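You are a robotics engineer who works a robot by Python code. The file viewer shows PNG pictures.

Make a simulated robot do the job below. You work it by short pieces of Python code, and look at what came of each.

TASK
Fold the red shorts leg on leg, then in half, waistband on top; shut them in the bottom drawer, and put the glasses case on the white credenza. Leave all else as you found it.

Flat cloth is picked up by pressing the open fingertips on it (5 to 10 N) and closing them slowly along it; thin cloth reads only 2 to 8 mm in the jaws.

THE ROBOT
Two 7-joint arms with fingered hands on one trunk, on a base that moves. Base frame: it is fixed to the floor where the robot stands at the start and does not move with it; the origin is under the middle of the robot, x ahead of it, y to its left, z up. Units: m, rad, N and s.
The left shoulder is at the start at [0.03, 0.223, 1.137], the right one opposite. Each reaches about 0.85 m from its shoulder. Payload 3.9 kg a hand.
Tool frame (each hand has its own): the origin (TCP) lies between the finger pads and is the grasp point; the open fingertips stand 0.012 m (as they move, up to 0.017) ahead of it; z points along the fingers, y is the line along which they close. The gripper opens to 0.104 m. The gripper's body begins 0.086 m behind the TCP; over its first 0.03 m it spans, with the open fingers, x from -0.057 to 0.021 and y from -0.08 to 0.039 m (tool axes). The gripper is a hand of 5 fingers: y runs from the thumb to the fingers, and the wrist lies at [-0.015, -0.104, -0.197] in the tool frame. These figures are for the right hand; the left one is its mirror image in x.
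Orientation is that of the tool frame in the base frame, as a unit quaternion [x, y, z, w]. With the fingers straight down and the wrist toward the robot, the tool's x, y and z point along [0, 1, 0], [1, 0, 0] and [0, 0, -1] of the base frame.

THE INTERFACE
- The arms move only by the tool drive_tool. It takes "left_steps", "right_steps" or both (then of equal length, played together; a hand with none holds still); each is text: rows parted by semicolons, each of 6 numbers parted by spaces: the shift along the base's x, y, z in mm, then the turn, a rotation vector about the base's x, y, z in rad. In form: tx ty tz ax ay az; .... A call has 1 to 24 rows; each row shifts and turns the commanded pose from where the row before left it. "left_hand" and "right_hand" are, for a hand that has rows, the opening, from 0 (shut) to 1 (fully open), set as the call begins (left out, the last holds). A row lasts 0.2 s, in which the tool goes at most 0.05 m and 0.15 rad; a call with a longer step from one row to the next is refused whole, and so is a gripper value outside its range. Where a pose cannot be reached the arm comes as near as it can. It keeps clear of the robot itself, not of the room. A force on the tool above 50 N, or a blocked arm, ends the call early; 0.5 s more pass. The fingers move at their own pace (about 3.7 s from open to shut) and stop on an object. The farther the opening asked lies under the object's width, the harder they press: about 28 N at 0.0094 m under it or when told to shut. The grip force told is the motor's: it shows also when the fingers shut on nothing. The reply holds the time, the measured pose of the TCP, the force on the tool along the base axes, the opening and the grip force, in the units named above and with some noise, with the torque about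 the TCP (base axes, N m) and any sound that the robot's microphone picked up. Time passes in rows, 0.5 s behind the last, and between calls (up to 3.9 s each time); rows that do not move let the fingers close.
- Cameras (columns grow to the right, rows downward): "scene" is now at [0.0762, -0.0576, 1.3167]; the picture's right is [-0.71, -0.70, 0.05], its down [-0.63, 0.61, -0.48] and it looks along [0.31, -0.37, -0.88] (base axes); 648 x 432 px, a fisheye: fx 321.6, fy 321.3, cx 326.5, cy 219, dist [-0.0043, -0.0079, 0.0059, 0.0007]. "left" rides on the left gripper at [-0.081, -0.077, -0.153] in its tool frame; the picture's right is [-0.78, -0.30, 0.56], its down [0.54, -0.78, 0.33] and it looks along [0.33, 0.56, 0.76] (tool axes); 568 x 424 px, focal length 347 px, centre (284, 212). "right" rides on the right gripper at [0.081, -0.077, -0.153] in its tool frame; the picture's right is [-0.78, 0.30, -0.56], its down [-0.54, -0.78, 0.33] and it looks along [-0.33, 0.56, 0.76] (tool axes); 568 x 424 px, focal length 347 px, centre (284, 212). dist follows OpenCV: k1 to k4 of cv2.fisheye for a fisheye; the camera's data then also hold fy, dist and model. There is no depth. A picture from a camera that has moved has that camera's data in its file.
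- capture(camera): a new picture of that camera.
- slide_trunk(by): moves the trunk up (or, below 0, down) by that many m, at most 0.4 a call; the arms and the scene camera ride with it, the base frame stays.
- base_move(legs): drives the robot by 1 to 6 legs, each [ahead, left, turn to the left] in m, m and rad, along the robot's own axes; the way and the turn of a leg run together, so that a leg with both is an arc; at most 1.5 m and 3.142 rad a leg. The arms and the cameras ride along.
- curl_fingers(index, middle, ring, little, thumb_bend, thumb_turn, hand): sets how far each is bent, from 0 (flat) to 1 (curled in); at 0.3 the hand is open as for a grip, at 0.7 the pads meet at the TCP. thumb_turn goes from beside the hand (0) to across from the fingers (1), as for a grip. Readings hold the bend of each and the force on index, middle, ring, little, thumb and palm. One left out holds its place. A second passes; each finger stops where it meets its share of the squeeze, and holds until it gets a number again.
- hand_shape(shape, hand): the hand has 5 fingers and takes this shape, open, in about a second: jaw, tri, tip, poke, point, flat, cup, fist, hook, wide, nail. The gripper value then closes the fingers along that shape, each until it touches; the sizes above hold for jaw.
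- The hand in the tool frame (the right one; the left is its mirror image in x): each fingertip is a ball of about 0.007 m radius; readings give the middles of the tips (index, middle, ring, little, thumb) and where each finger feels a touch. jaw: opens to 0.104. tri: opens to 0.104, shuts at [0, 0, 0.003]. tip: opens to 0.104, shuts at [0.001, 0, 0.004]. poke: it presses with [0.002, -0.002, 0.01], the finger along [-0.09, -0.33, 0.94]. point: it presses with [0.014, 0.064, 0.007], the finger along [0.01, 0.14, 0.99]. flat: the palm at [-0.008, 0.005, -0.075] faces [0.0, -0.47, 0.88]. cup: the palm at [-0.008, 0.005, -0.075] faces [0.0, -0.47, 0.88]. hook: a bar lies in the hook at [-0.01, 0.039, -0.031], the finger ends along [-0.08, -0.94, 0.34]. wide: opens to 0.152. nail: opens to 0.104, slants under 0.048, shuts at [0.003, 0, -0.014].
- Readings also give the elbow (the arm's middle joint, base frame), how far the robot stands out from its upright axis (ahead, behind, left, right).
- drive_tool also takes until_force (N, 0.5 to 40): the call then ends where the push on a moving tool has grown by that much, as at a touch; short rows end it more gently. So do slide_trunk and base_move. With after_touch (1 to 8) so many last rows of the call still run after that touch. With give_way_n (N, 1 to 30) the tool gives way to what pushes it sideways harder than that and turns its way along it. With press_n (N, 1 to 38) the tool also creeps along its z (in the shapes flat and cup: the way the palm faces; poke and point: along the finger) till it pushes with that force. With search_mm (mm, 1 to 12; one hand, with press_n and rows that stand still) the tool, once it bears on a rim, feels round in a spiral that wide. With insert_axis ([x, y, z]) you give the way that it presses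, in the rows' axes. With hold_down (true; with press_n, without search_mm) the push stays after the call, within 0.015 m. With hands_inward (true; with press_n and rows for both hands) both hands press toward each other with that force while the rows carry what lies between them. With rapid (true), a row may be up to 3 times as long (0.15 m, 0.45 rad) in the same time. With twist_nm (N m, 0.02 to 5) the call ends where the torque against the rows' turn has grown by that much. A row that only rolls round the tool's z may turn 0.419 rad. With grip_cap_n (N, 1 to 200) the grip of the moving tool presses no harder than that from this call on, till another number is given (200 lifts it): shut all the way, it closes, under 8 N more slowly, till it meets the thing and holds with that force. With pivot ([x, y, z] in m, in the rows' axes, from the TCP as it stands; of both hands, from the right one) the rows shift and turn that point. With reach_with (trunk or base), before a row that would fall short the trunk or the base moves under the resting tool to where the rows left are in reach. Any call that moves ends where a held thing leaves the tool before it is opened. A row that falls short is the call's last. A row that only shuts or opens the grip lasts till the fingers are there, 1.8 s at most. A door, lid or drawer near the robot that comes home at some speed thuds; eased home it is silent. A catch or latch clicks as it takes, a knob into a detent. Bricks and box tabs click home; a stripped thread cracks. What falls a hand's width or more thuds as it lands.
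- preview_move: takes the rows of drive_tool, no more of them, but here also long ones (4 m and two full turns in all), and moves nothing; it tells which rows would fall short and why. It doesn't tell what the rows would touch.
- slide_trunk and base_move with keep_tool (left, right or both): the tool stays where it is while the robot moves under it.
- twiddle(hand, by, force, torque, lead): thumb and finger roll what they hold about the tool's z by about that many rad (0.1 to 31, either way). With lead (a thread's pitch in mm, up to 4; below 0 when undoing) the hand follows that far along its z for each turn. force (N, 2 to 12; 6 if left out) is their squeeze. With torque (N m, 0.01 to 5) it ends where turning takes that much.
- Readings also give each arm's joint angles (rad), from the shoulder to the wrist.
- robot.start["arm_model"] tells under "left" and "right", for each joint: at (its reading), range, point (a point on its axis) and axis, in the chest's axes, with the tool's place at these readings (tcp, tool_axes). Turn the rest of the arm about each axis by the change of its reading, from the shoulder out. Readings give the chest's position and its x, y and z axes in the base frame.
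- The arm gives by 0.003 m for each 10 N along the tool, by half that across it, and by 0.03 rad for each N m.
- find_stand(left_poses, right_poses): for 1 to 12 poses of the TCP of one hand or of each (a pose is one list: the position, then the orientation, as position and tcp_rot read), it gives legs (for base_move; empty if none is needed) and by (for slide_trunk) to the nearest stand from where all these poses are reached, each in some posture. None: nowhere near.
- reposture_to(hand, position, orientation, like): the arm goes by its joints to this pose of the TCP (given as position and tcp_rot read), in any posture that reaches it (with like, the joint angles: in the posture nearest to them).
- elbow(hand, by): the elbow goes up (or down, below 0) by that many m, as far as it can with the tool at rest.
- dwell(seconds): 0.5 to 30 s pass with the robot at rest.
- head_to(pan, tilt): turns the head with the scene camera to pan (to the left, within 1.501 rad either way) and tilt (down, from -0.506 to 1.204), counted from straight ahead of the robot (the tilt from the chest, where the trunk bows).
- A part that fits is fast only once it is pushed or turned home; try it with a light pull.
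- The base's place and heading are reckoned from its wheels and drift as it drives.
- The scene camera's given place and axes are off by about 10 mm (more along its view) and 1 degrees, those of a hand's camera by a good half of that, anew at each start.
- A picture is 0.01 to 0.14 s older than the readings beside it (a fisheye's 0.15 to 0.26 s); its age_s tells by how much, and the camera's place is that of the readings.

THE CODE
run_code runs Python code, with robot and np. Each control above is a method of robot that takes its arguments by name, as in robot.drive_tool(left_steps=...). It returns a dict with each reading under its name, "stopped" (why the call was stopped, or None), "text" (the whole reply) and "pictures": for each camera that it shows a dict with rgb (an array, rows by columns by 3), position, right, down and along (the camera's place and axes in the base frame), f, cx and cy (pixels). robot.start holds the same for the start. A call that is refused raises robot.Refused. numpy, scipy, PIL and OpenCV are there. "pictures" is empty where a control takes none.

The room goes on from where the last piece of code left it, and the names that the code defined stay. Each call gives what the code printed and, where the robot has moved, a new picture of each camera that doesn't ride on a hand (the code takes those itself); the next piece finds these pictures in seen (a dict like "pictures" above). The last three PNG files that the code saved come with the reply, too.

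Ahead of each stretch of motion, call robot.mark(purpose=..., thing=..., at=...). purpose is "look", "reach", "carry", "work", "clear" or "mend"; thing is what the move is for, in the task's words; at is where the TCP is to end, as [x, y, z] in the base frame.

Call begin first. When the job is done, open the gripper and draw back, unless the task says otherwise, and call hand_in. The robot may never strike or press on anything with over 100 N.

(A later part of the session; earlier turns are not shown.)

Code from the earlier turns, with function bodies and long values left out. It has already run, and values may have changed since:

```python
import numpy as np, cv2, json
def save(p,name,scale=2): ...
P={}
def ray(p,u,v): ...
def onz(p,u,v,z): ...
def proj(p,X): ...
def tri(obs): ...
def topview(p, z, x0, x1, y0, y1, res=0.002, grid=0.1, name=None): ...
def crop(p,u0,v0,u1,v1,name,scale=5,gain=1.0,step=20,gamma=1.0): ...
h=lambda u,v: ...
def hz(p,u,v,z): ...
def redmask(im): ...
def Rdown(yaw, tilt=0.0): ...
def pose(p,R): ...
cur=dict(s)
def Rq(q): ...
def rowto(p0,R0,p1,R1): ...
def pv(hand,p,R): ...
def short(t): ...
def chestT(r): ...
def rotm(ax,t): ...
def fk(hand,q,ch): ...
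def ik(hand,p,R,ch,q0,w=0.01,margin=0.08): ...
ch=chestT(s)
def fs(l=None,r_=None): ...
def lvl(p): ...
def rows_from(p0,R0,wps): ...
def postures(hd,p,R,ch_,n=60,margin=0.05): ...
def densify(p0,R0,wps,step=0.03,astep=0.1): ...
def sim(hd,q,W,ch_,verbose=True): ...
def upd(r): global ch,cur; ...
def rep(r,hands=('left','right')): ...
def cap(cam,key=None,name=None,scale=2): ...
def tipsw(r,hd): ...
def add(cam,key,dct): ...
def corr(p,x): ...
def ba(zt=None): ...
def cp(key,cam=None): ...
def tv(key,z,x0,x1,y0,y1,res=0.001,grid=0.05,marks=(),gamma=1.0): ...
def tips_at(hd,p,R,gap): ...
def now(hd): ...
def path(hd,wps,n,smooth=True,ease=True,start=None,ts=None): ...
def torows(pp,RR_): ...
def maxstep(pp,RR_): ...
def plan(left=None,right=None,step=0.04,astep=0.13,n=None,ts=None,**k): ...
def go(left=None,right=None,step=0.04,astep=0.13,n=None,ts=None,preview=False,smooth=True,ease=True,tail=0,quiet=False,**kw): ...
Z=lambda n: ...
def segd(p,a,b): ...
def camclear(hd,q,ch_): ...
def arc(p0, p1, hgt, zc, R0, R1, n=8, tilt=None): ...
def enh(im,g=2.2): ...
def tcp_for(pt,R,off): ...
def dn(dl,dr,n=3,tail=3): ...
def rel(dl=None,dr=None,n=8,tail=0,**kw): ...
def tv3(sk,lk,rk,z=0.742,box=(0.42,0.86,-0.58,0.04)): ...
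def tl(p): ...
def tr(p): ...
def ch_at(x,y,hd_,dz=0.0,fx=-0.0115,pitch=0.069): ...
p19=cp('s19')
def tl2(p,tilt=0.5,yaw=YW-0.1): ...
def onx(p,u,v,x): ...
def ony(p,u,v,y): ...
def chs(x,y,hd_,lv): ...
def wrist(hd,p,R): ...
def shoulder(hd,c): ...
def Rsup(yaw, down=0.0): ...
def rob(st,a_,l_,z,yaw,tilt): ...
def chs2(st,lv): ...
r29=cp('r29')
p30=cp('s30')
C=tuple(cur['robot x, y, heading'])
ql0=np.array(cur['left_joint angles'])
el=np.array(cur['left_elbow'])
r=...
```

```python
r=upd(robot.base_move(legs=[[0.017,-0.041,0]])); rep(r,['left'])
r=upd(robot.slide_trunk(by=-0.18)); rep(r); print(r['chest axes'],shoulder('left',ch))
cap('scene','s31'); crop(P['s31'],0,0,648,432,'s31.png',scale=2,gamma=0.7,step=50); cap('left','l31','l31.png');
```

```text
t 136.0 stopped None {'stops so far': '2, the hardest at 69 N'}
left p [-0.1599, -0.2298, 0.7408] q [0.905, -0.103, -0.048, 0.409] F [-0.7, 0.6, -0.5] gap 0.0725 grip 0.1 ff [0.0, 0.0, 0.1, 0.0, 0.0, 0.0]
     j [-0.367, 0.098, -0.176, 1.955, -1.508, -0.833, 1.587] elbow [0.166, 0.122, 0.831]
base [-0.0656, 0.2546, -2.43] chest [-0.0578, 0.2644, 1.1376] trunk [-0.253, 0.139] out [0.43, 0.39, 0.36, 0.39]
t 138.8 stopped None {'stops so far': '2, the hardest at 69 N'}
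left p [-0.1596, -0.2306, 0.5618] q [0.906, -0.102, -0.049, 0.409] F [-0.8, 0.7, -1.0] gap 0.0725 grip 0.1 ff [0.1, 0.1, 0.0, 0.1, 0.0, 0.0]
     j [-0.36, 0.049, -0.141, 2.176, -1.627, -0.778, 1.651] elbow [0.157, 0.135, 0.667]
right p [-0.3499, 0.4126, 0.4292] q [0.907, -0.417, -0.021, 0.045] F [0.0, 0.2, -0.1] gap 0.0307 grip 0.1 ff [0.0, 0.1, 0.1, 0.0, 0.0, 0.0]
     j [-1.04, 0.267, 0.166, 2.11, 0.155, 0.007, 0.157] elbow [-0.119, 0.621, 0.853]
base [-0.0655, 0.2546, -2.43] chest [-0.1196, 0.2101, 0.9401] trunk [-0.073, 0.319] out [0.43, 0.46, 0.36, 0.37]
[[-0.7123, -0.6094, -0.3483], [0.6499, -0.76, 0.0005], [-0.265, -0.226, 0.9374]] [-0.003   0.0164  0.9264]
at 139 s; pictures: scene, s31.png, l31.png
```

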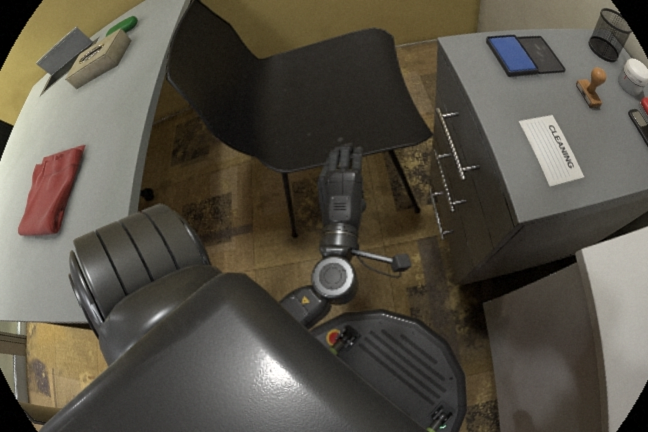

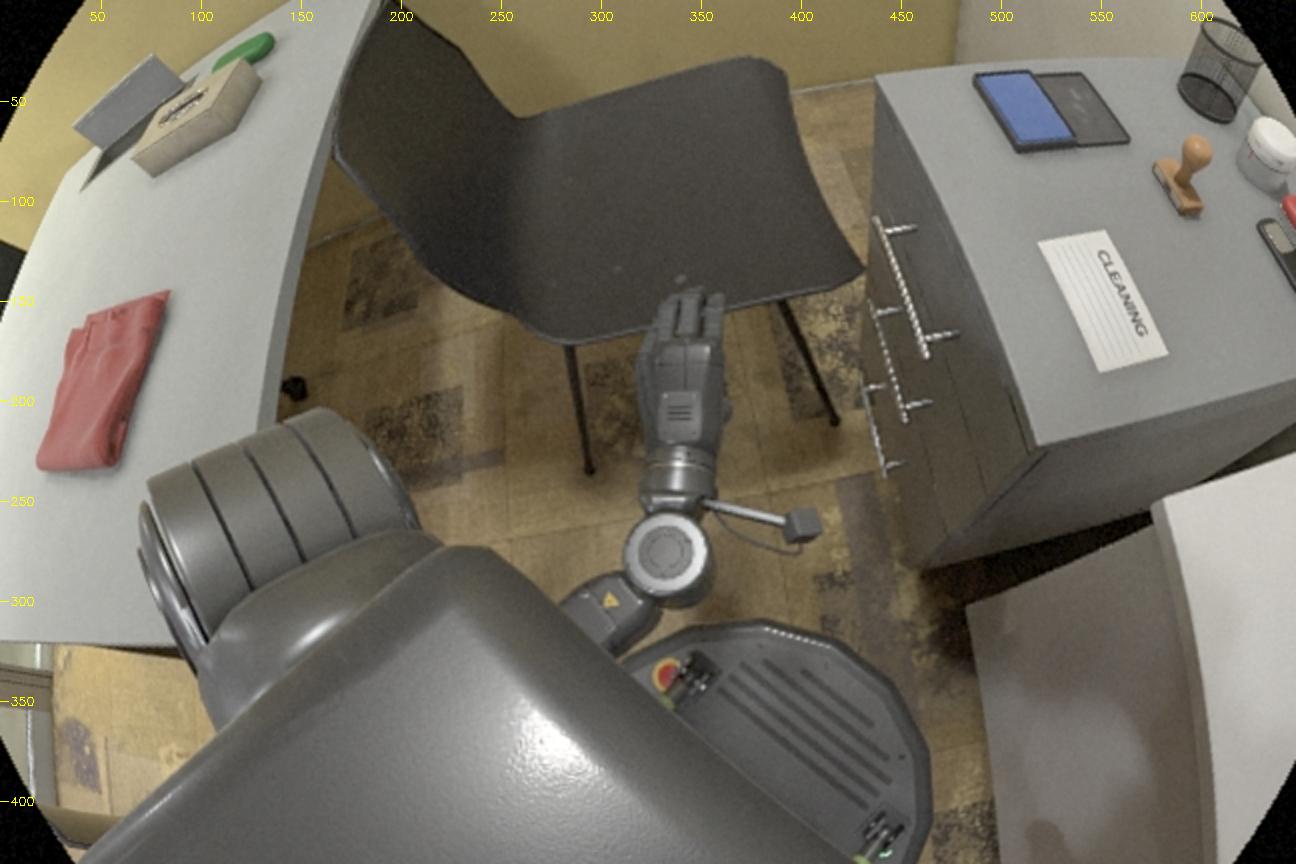

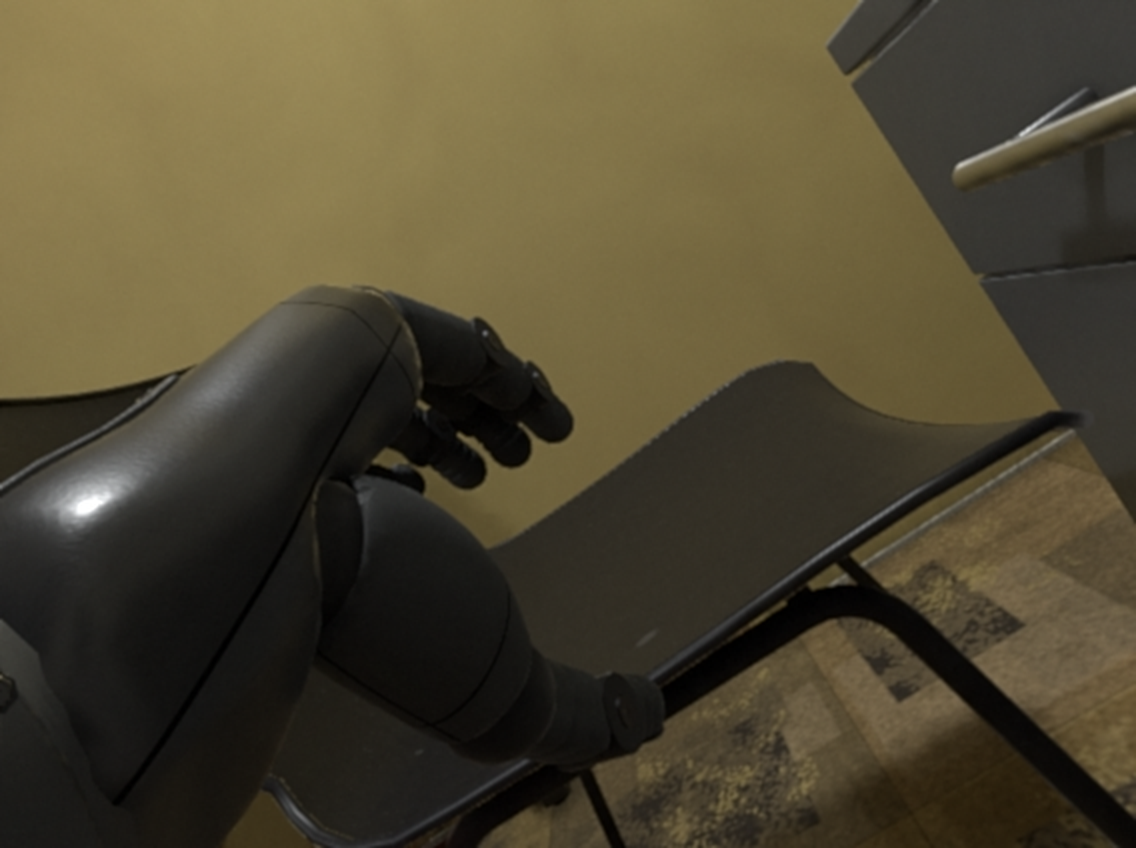

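```python
p31=cp('s31'); l31=cp('l31')
print('spots',tri([(p31,*h(682,279)),(l31,*h(647,637))]),tri([(p31,*h(617,268)),(l31,*h(415,750))]))
print('feet',hz(p31,589,471,0.008),hz(p31,835,422,0.008),'cab',hz(p31,876,75,0.657),hz(p31,1037,446,0.657),tri([(p31,*h(876,75)),(l31,*h(828,48))]),'top handle far end',tri([(p31,*h(877,218)),(l31,*h(958,178))]))
def plane_of(p,uvs):
    D=np.array([ray(p,*h(*uv))[1] for uv in uvs]); n=np.linalg.svd(D)[2][-1]; return np.array(p['position']),n
def hit(p,uv,pl):
    o,d=ray(p,*h(*uv)); return o+d*((pl[0]-o)@pl[1])/(d@pl[1])
pl=plane_of(p31,[(600,338),(640,329),(740,306),(780,299)])
print('edge',[hit(l31,uv,pl).round(3).tolist() for uv in[(400,840),(470,795),(520,768),(670,673),(760,610),(850,545),(950,478)]])
pl2=plane_of(r29,[(300,30),(400,116),(500,210)])
print('edge2',[hit(l31,uv,pl2).round(3).tolist() for uv in[(400,840),(520,768),(670,673),(850,545)]])
for y in (-0.34,-0.35,-0.36,-0.37): print(y,'tube',[ony(l31,*h(*uv),y).round(3).tolist() for uv in[(490,805),(680,692),(780,625),(850,602),(1130,830)]])
print('leg',tri([(r29,*h(523,255)),(l31,*h(865,606))]))
crop(P['l31'],200,260,568,424,'c1.png',scale=4,gamma=0.5)
```

```text
spots (array([-0.1293, -0.3907,  0.4613]), [0.0, 0.0]) (array([-0.0359, -0.376 ,  0.5013]), [0.0325, 0.0325])
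feet [ 0.1552 -0.3414  0.008 ] [-0.3122 -0.3348  0.008 ] cab [-0.3954 -0.4624  0.657 ] [-0.3891 -0.0408  0.657 ] (array([-0.3955, -0.4643,  0.6556]), [0.0006, 0.0006]) top handle far end (array([-0.3521, -0.3375,  0.5693]), [0.0021, 0.0021])
edge [[0.005, -0.329, 0.472], [-0.036, -0.329, 0.472], [-0.061, -0.33, 0.469], [-0.141, -0.328, 0.469], [-0.188, -0.326, 0.471], [-0.233, -0.322, 0.475], [-0.279, -0.321, 0.477]]
edge2 [[-0.008, -0.312, 0.48], [-0.065, -0.322, 0.473], [-0.141, -0.328, 0.469], [-0.232, -0.319, 0.477]]
-0.34 tube [[-0.034, -0.34, 0.457], [-0.137, -0.34, 0.453], [-0.19, -0.34, 0.454], [-0.221, -0.34, 0.445], [-0.264, -0.34, 0.285]]
-0.35 tube [[-0.028, -0.35, 0.452], [-0.135, -0.35, 0.448], [-0.19, -0.35, 0.449], [-0.222, -0.35, 0.44], [-0.266, -0.35, 0.274]]
-0.36 tube [[-0.022, -0.36, 0.447], [-0.133, -0.36, 0.443], [-0.19, -0.36, 0.444], [-0.222, -0.36, 0.435], [-0.268, -0.36, 0.263]]
-0.37 tube [[-0.017, -0.37, 0.442], [-0.131, -0.37, 0.437], [-0.189, -0.37, 0.438], [-0.223, -0.37, 0.429], [-0.27, -0.37, 0.253]]
leg (array([-0.2294, -0.3627,  0.4269]), [0.0024, 0.0024])
at 139 s; pictures: c1.png
```

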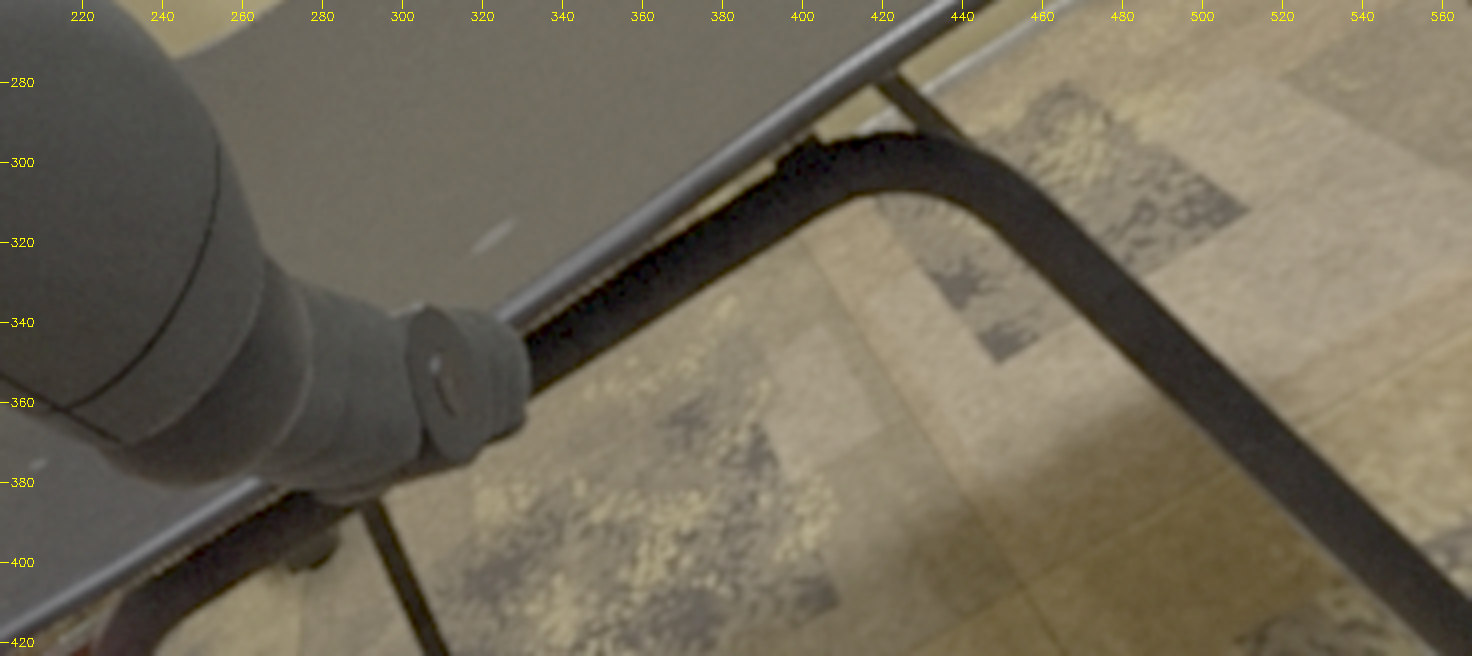

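```python
r=upd(robot.slide_trunk(by=-0.07)); rep(r); print(r['chest axes'],shoulder('left',ch))
RC=Rdown(-np.pi/2,1.45)
Lw=[([-0.10,-0.255,0.465],Rdown(-1.62,1.3)),([-0.075,-0.30,0.452],RC)]
W=Lw+[([-0.075,-0.385,0.452],RC),([-0.06,-0.585,0.452],RC)]
print(sim('left',np.array(cur['left_joint angles']),W,ch)[1:])
t=go(W,None,preview=True)
```

```text
t 140.3 stopped None {'stops so far': '2, the hardest at 69 N'}
left p [-0.1593, -0.2302, 0.492] q [0.906, -0.103, -0.048, 0.408] F [-0.5, 0.9, -0.6] gap 0.0725 grip 0.0 ff [0.0, 0.1, 0.0, 0.1, 0.0, 0.0]
     j [-0.354, 0.058, -0.154, 2.313, -1.682, -0.787, 1.693] elbow [0.157, 0.132, 0.6069]
right p [-0.3505, 0.4124, 0.359] q [0.907, -0.417, -0.021, 0.046] F [-0.2, 0.1, 0.1] gap 0.0307 grip 0.0 ff [0.0, 0.0, 0.1, 0.0, 0.1, 0.1]
     j [-1.026, 0.244, 0.188, 2.135, 0.12, 0.141, 0.185] elbow [-0.139, 0.595, 0.805]
base [-0.0655, 0.2546, -2.43] chest [-0.1541, 0.1804, 0.8492] trunk [-0.003, 0.389] out [0.43, 0.47, 0.36, 0.37]
[[-0.6565, -0.5617, -0.5035], [0.6499, -0.76, 0.0004], [-0.3829, -0.327, 0.864]] [-0.0352 -0.0114  0.8293]
    [-0.1   -0.255  0.465] [-0.21  0.16 -0.16  1.84 -2.16 -1.32  2.24] 0.0 0.0 elbow [0.15 0.08 0.58]
    [-0.075 -0.3    0.452] [-0.09  0.21 -0.09  1.62 -2.19 -1.45  2.37] 0.0 0.0 elbow [0.14 0.05 0.56]
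    [-0.075 -0.385  0.452] [ 0.05  0.31 -0.01  1.51 -2.09 -1.33  2.41] 0.0 0.0 elbow [ 0.13 -0.01  0.54]
    [-0.06  -0.585  0.452] [ 0.53  0.54 -0.01  0.91 -2.04 -1.18  2.7 ] 0.0 0.0 elbow [ 0.06 -0.15  0.55]
(np.float64(3.259290732273476e-06), np.float64(0.5373177587885257))
17 rows: ['every row is in reach']
at 140 s; pictures: scene
```

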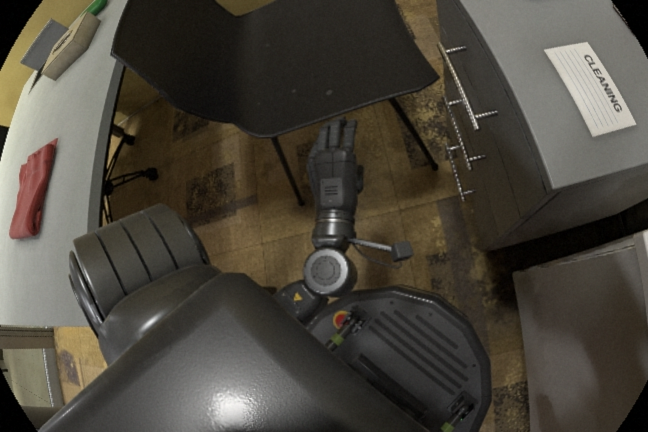

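```python
robot.mark(purpose="reach",thing="chair in the bottom drawer's way",at=[-0.075,-0.385,0.452])
r=go(Lw,None,left_hand=1.0,grip_cap_n=200,step=0.03)
cap('left','l32'); crop(P['l32'],0,0,568,424,'l32.png',scale=2,gamma=0.55,step=50); cap('scene','s32'); crop(P['s32'],180,0,500,260,'c1.png',scale=4,gamma=0.6)
print(tipsw(cur,'left'))
```

```text
t 142.2 stopped None {"left joints allow a turn about the tool's z of": [2.094, -1.047], 'stops so far': '2, the hardest at 69 N'}
left p [-0.075, -0.3006, 0.4511] q [0.748, -0.001, 0.0, 0.663] F [-1.8, 0.7, -1.4] gap 0.0964 grip 0.1 ff [0.1, 0.1, 0.0, 0.1, 0.0, 0.0]
     j [-0.082, 0.265, -0.138, 1.611, -2.135, -1.491, 2.347] elbow [0.144, 0.032, 0.558]
base [-0.0655, 0.2546, -2.43] chest [-0.1544, 0.1798, 0.849] trunk [-0.003, 0.389] out [0.39, 0.47, 0.45, 0.37]
[[-0.0813 -0.3102  0.5087]
 [-0.0641 -0.3125  0.5083]
 [-0.0483 -0.3075  0.51  ]
 [-0.0315 -0.2871  0.5097]
 [-0.0748 -0.2953  0.3917]]
at 143 s; pictures: scene, l32.png, c1.png
```

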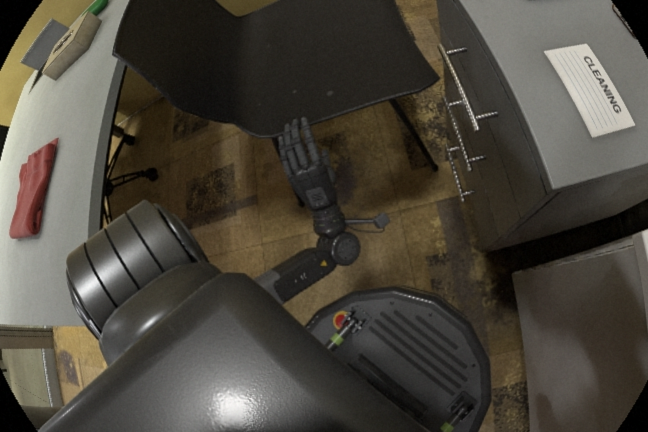

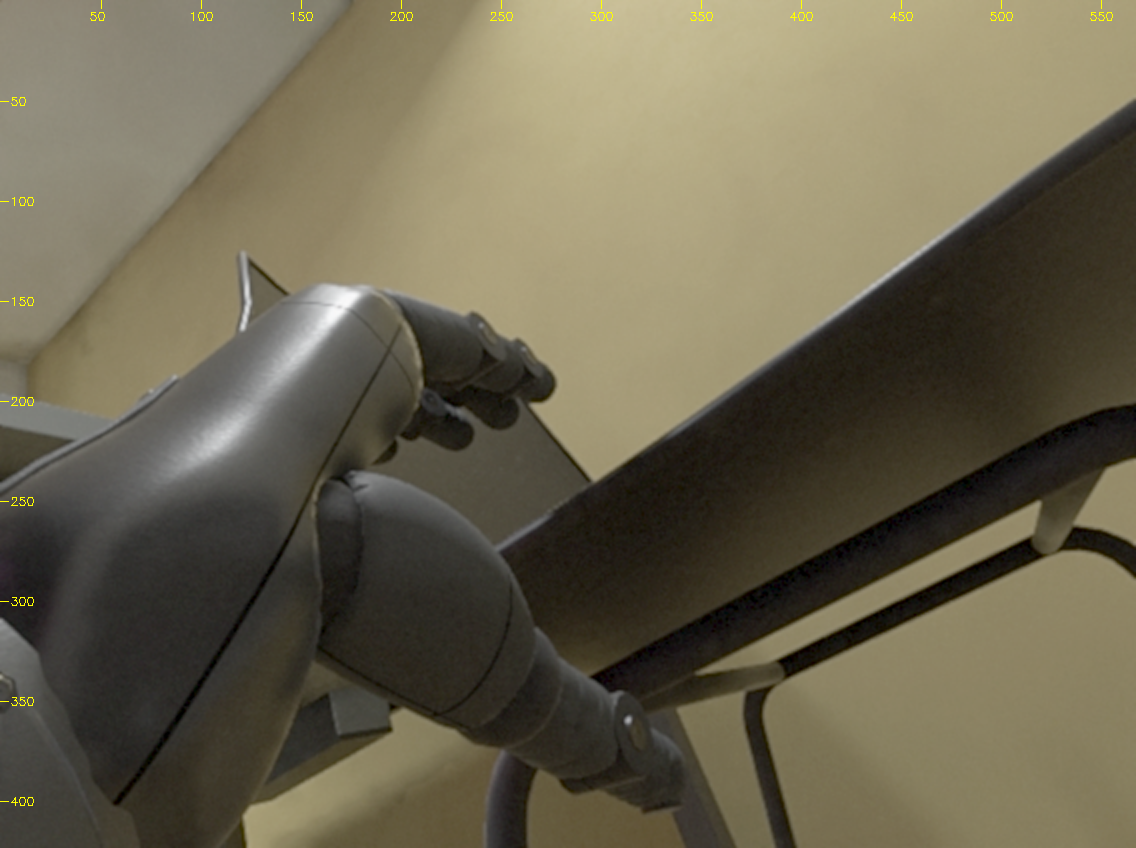

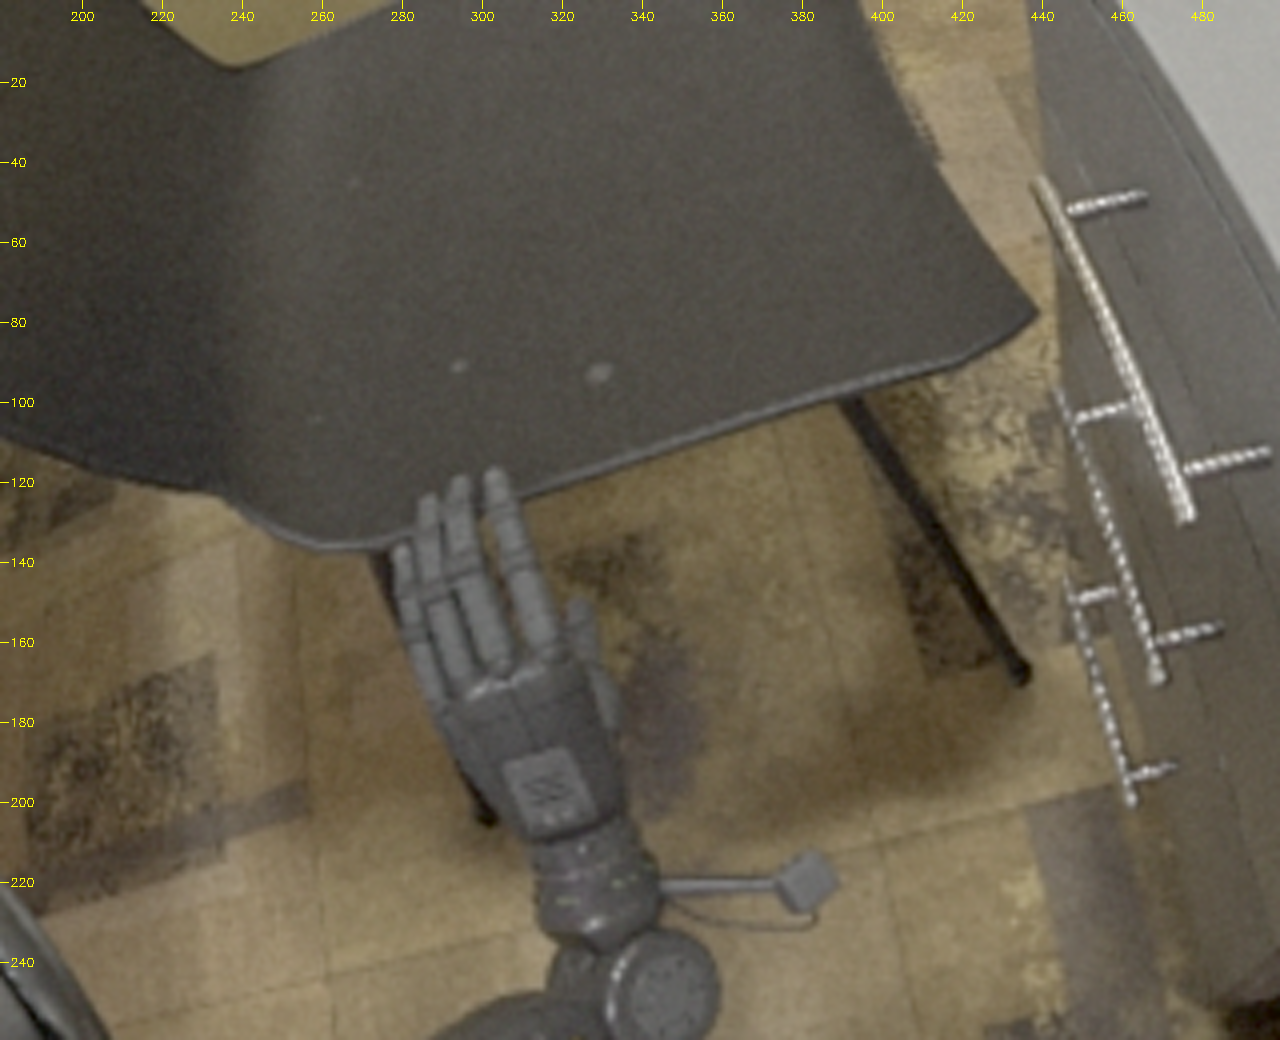

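```python
cap('scene','chair_before')
r=rel([-3,-78,0],None,n=8,until_force=5)
cap('left','l33'); crop(P['l33'],0,0,568,424,'l33.png',scale=2,gamma=0.55,step=50)
r=upd(robot.drive_tool(left_steps=Z(18),left_hand=0,give_way_n=4)); rep(r,['left']); print(tipsw(cur,'left'),r['left_wrist_torque'],r.get('left_mean force'))
cap('left','l34'); crop(P['l34'],0,0,568,424,'l34.png',scale=2,gamma=0.55,step=50)
```

```text
t 149.0 stopped None {"left joints allow a turn about the tool's z of": [1.745, -1.047], 'stops so far': '2, the hardest at 69 N'}
left p [-0.0774, -0.3787, 0.4498] q [0.748, -0.001, 0.0, 0.663] F [-1.4, 0.6, -1.4] gap 0.0964 grip 0.0 ff [0.0, 0.1, 0.0, 0.0, 0.0, 0.0]
     j [0.051, 0.354, -0.079, 1.511, -2.04, -1.395, 2.382] elbow [0.131, -0.017, 0.547]
base [-0.0655, 0.2546, -2.43] chest [-0.1544, 0.1794, 0.849] trunk [-0.003, 0.389] out [0.44, 0.47, 0.51, 0.37]
t 156.1 stopped None {'left_mean force': [-3.11, 2.22, 3.04], 'left_touch': [[-0.0014, 0.0083, 0.0029], [0.0122, 0.0091, 0.0031], [0.0283, 0.0097, -0.0006], [0.0417, 0.0124, -0.0134], [0.0005, -0.0008, -0.0011]], 'right_mean force': [-0.16, -0.19, -0.17], "left joints allow a turn about the tool's z of": [1.745, -1.222], 'stops so far': '2, the hardest at 69 N'}
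left p [-0.0792, -0.3762, 0.4553] q [0.747, -0.004, -0.001, 0.665] F [-3.5, 1.2, 1.7] gap 0.0139 grip 27.6 ff [13.3, 7.1, 1.3, 0.7, 19.3, 0.1]
     j [0.042, 0.356, -0.079, 1.536, -2.042, -1.391, 2.368] elbow [0.133, -0.016, 0.548]
base [-0.0655, 0.2546, -2.43] chest [-0.1545, 0.1798, 0.849] trunk [-0.003, 0.389] out [0.44, 0.47, 0.5, 0.37]
[[-0.0817 -0.3812  0.466 ]
 [-0.0679 -0.382   0.4675]
 [-0.0524 -0.3763  0.4717]
 [-0.0377 -0.3663  0.4741]
 [-0.079  -0.3731  0.4508]] [-0.22, -0.04, 0.16] [-3.11, 2.22, 3.04]
at 156 s; pictures: scene, l33.png, l34.png
```

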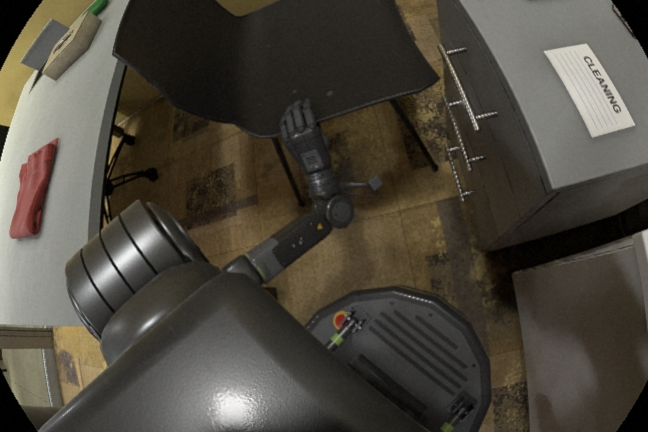

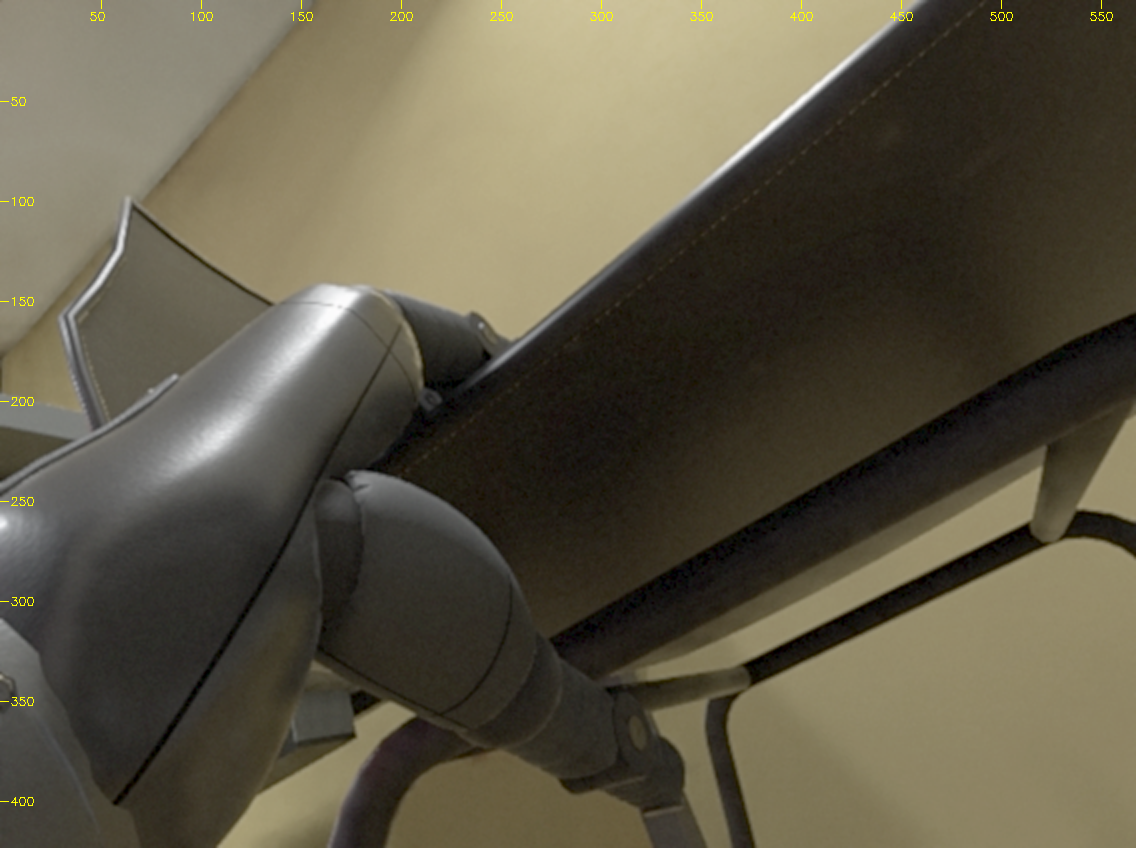

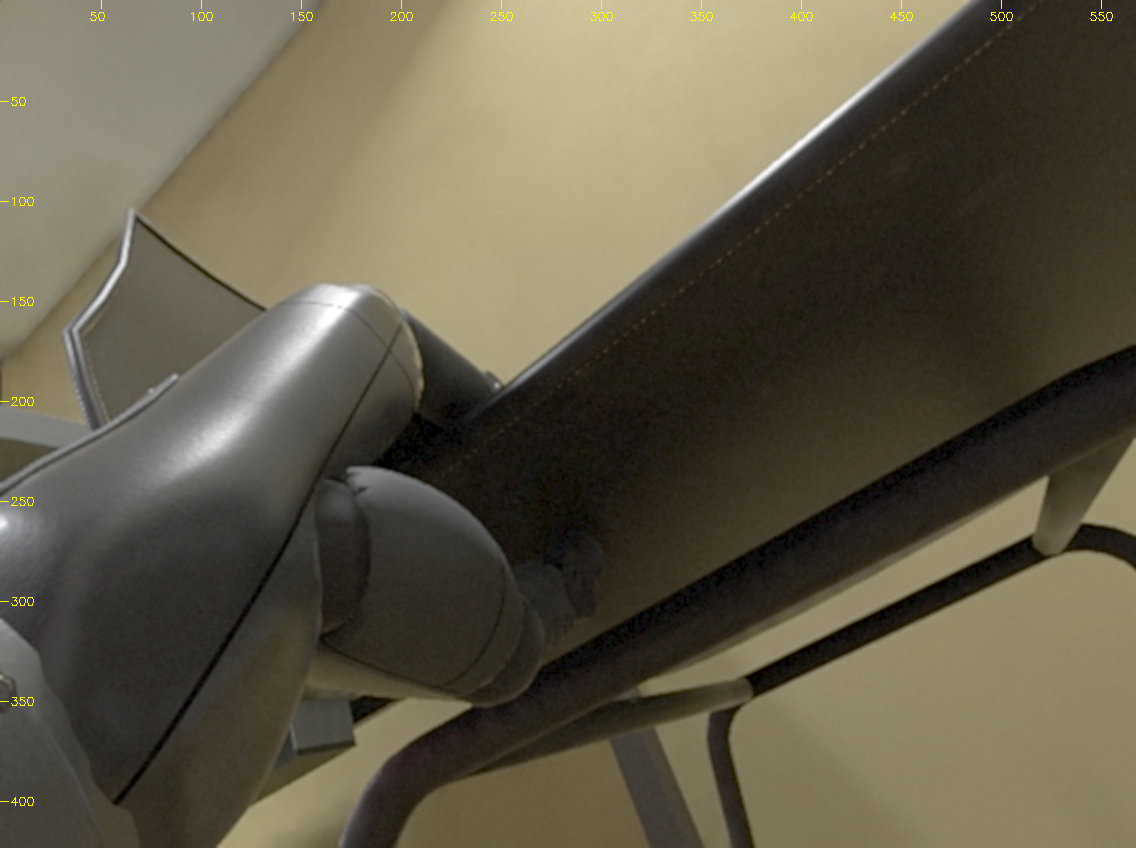

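```python
print(cur.keys())
cap('scene','s33','s33.png'); cap('left','l33','l33.png')
```

```text
dict_keys(['stopped', 'text', 'time', 'left_position', 'left_tcp_rot', 'left_force', 'left_wrist_torque', 'left_finger_gap', 'left_gripper_force', 'left_shape', 'left_bend', 'left_finger forces', 'left_fingertips', 'left_joint angles', 'left_elbow', 'right_position', 'right_tcp_rot', 'right_force', 'right_wrist_torque', 'right_finger_gap', 'right_gripper_force', 'right_shape', 'right_bend', 'right_finger forces', 'right_fingertips', 'right_joint angles', 'right_elbow', 'trunk travel left (down, up)', 'robot x, y, heading', 'stands out', 'chest position', 'chest axes', 'head pan, tilt', 'pictures', 'arm_model', "left joints allow a turn about the tool's z of", "right joints allow a turn about the tool's z of", 'left_mean force', 'right_mean force', 'stops so far', 'stopped in row 10 (right hand)', 'stopped in row 20 (right hand)', 'left_touch'])
at 156 s; pictures: s33.png, l33.png
```

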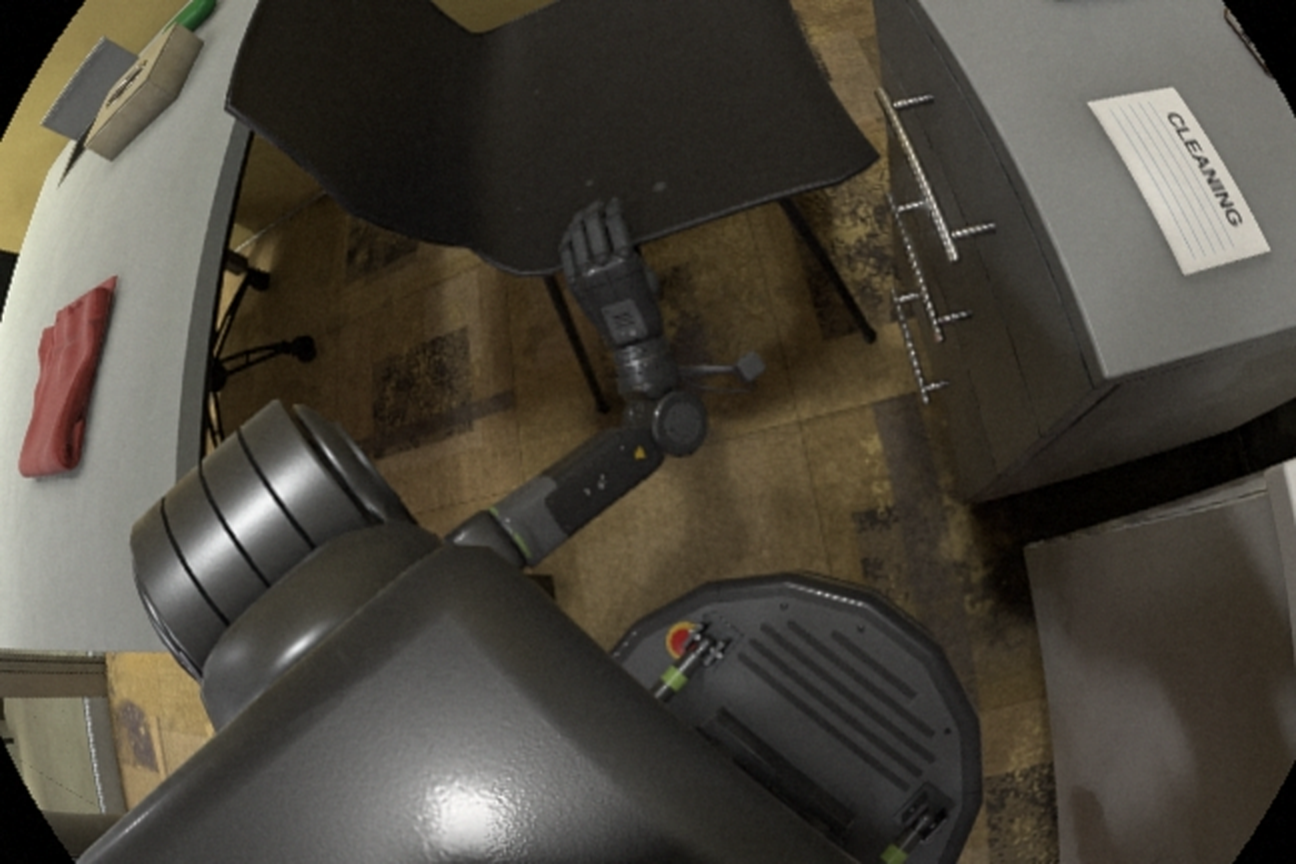

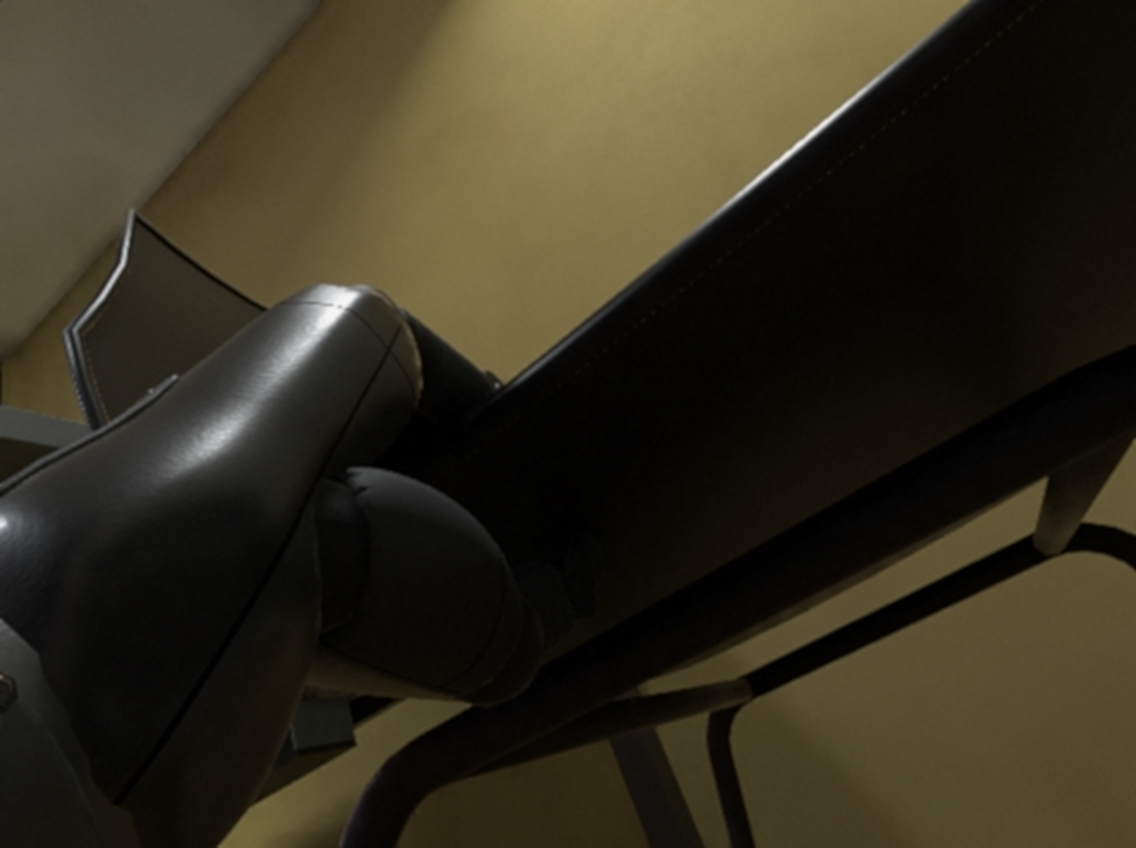

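```python
robot.mark(purpose='work',thing='chair in the way of the bottom drawer',at=[-0.06,-0.585,0.452])
r=rel([4,-40,0],n=8,tail=2,until_force=30)
print(r['text'])
cap('left','l34','l34.png')
```

```text
t 158.3 stopped None {'left_mean force': [-2.2, 17.95, 2.0], 'left_touch': [[-0.006, 0.0051, 0.0028], [0.0106, 0.0048, 0.0015], [0.0278, 0.0066, -0.0009], [0.043, 0.0086, -0.0128], [-0.0004, -0.0028, -0.0003]], 'right_mean force': [-0.11, -0.17, -0.17], "left joints allow a turn about the tool's z of": [1.745, -1.222], 'stops so far': '2, the hardest at 69 N'}
left p [-0.0756, -0.4091, 0.455] q [0.748, -0.003, -0.002, 0.664] F [-2.1, 17.3, 2.1] gap 0.0133 grip 27.6 ff [13.2, 5.8, 1.1, 1.1, 22.4, 5.8]
     j [0.096, 0.398, -0.058, 1.477, -2.002, -1.354, 2.402] elbow [0.129, -0.037, 0.547]
base [-0.0655, 0.2546, -2.43] chest [-0.1544, 0.1807, 0.8491] trunk [-0.003, 0.389] out [0.46, 0.47, 0.53, 0.37]
time: 158.3
left_position: [-0.0756, -0.4091, 0.455]
left_tcp_rot: [0.748, -0.003, -0.002, 0.664]
left_force: [-2.1, 17.3, 2.1]
left_mean force: [-2.2, 17.95, 2.0]
left_wrist_torque: [-0.11, 0.04, 0.14]
left_finger_gap: 0.0133
left_gripper_force: 27.6
left_shape: jaw
left_bend: [0.7, 0.69, 0.67, 0.67, 0.63, 1.0]
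left_finger forces: [13.2, 5.8, 1.1, 1.1, 22.4, 5.8]
left_fingertips: [[-0.0071, 0.0091, 0.0028], [0.011, 0.0103, 0.0019], [0.0272, 0.0124, -0.0007], [0.0407, 0.0134, -0.0133], [-0.0024, -0.0087, -0.0008]]
left_touch: [[-0.006, 0.0051, 0.0028], [0.0106, 0.0048, 0.0015], [0.0278, 0.0066, -0.0009], [0.043, 0.0086, -0.0128], [-0.0004, -0.0028, -0.0003]]
left_joint angles: [0.096, 0.398, -0.058, 1.477, -2.002, -1.354, 2.402]
left_elbow: [0.129, -0.037, 0.547]
right_position: [-0.3503, 0.4129, 0.3582]
right_tcp_rot: [0.908, -0.417, -0.02, 0.045]
right_force: [0.0, -0.3, -0.2]
right_mean force: [-0.11, -0.17, -0.17]
right_wrist_torque: [0.02, -0.01, 0.0]
right_finger_gap: 0.0307
right_gripper_force: 0.0
right_shape: jaw
right_bend: [0.58, 0.58, 0.58, 0.58, 0.59, 1.0]
right_finger forces: [0.0, 0.0, 0.0, 0.1, 0.0, 0.0]
right_fingertips: [[0.0064, 0.0231, 0.0031], [-0.0114, 0.0225, 0.0044], [-0.0279, 0.0234, -0.0005], [-0.0432, 0.0252, -0.0117], [-0.0002, -0.0227, 0.0027]]
right_joint angles: [-1.025, 0.244, 0.188, 2.133, 0.122, 0.14, 0.185]
right_elbow: [-0.139, 0.595, 0.804]
left joints allow a turn about the tool's z of: [1.745, -1.222]
trunk travel left (down, up): [-0.003, 0.389]
robot x, y, heading: [-0.0655, 0.2546, -2.43]
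stands out: [0.46, 0.47, 0.53, 0.37]
chest position: [-0.1544, 0.1807, 0.8491]
chest axes: [[-0.6562, -0.5619, -0.5037], [0.65, -0.7599, 0.001], [-0.3833, -0.3267, 0.8639]]
head pan, tilt: [0.749, 0.949]
stops so far: 2, the hardest at 69 N
at 158 s; pictures: scene, l34.png
```

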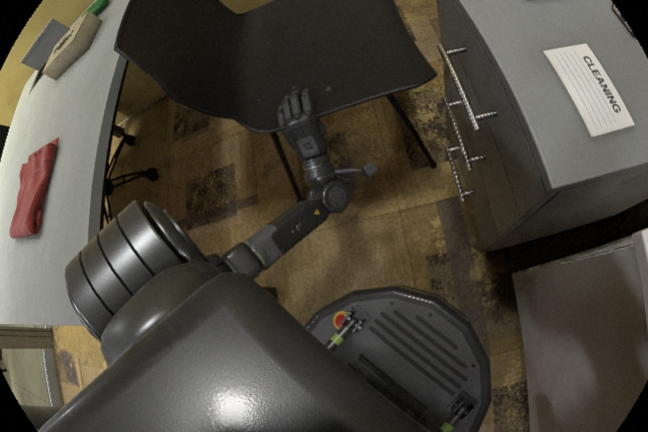

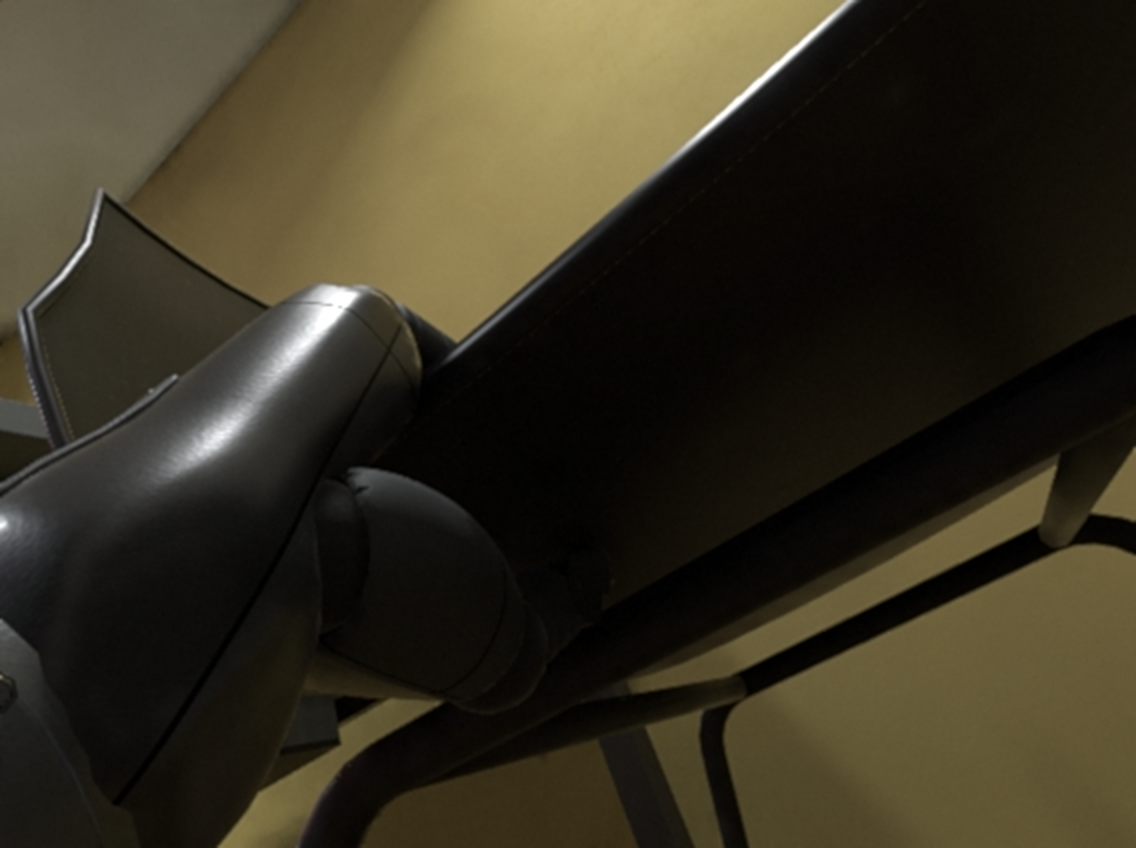

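```python
r=rel([16,-185,-1],n=20,tail=2,until_force=20)
cap('scene','s35','s35.png');cap('left','l35','l35.png')
```

```text
t 166.3 stopped None {'left_mean force': [-3.49, 19.13, 9.17], 'left_touch': [[-0.0064, 0.0047, 0.0023], [0.0111, 0.0056, 0.0025], [0.0279, 0.0063, -0.001], [0.0435, 0.0084, -0.0137], [-0.0014, -0.005, -0.0007]], 'right_mean force': [-0.05, -0.21, -0.11], "left joints allow a turn about the tool's z of": [2.967, -0.524], 'stops so far': '2, the hardest at 69 N'}
left p [-0.0611, -0.5941, 0.4553] q [0.752, -0.005, -0.005, 0.659] F [-4.1, 20.1, 9.0] gap 0.013 grip 28.4 ff [12.6, 6.1, 1.7, 0.7, 22.8, 12.8]
     j [0.546, 0.593, -0.099, 0.885, -1.948, -1.196, 2.705] elbow [0.063, -0.166, 0.557]
base [-0.0655, 0.2546, -2.43] chest [-0.1547, 0.1812, 0.8491] trunk [-0.003, 0.389] out [0.57, 0.47, 0.68, 0.37]
at 166 s; pictures: scene, s35.png, l35.png
```

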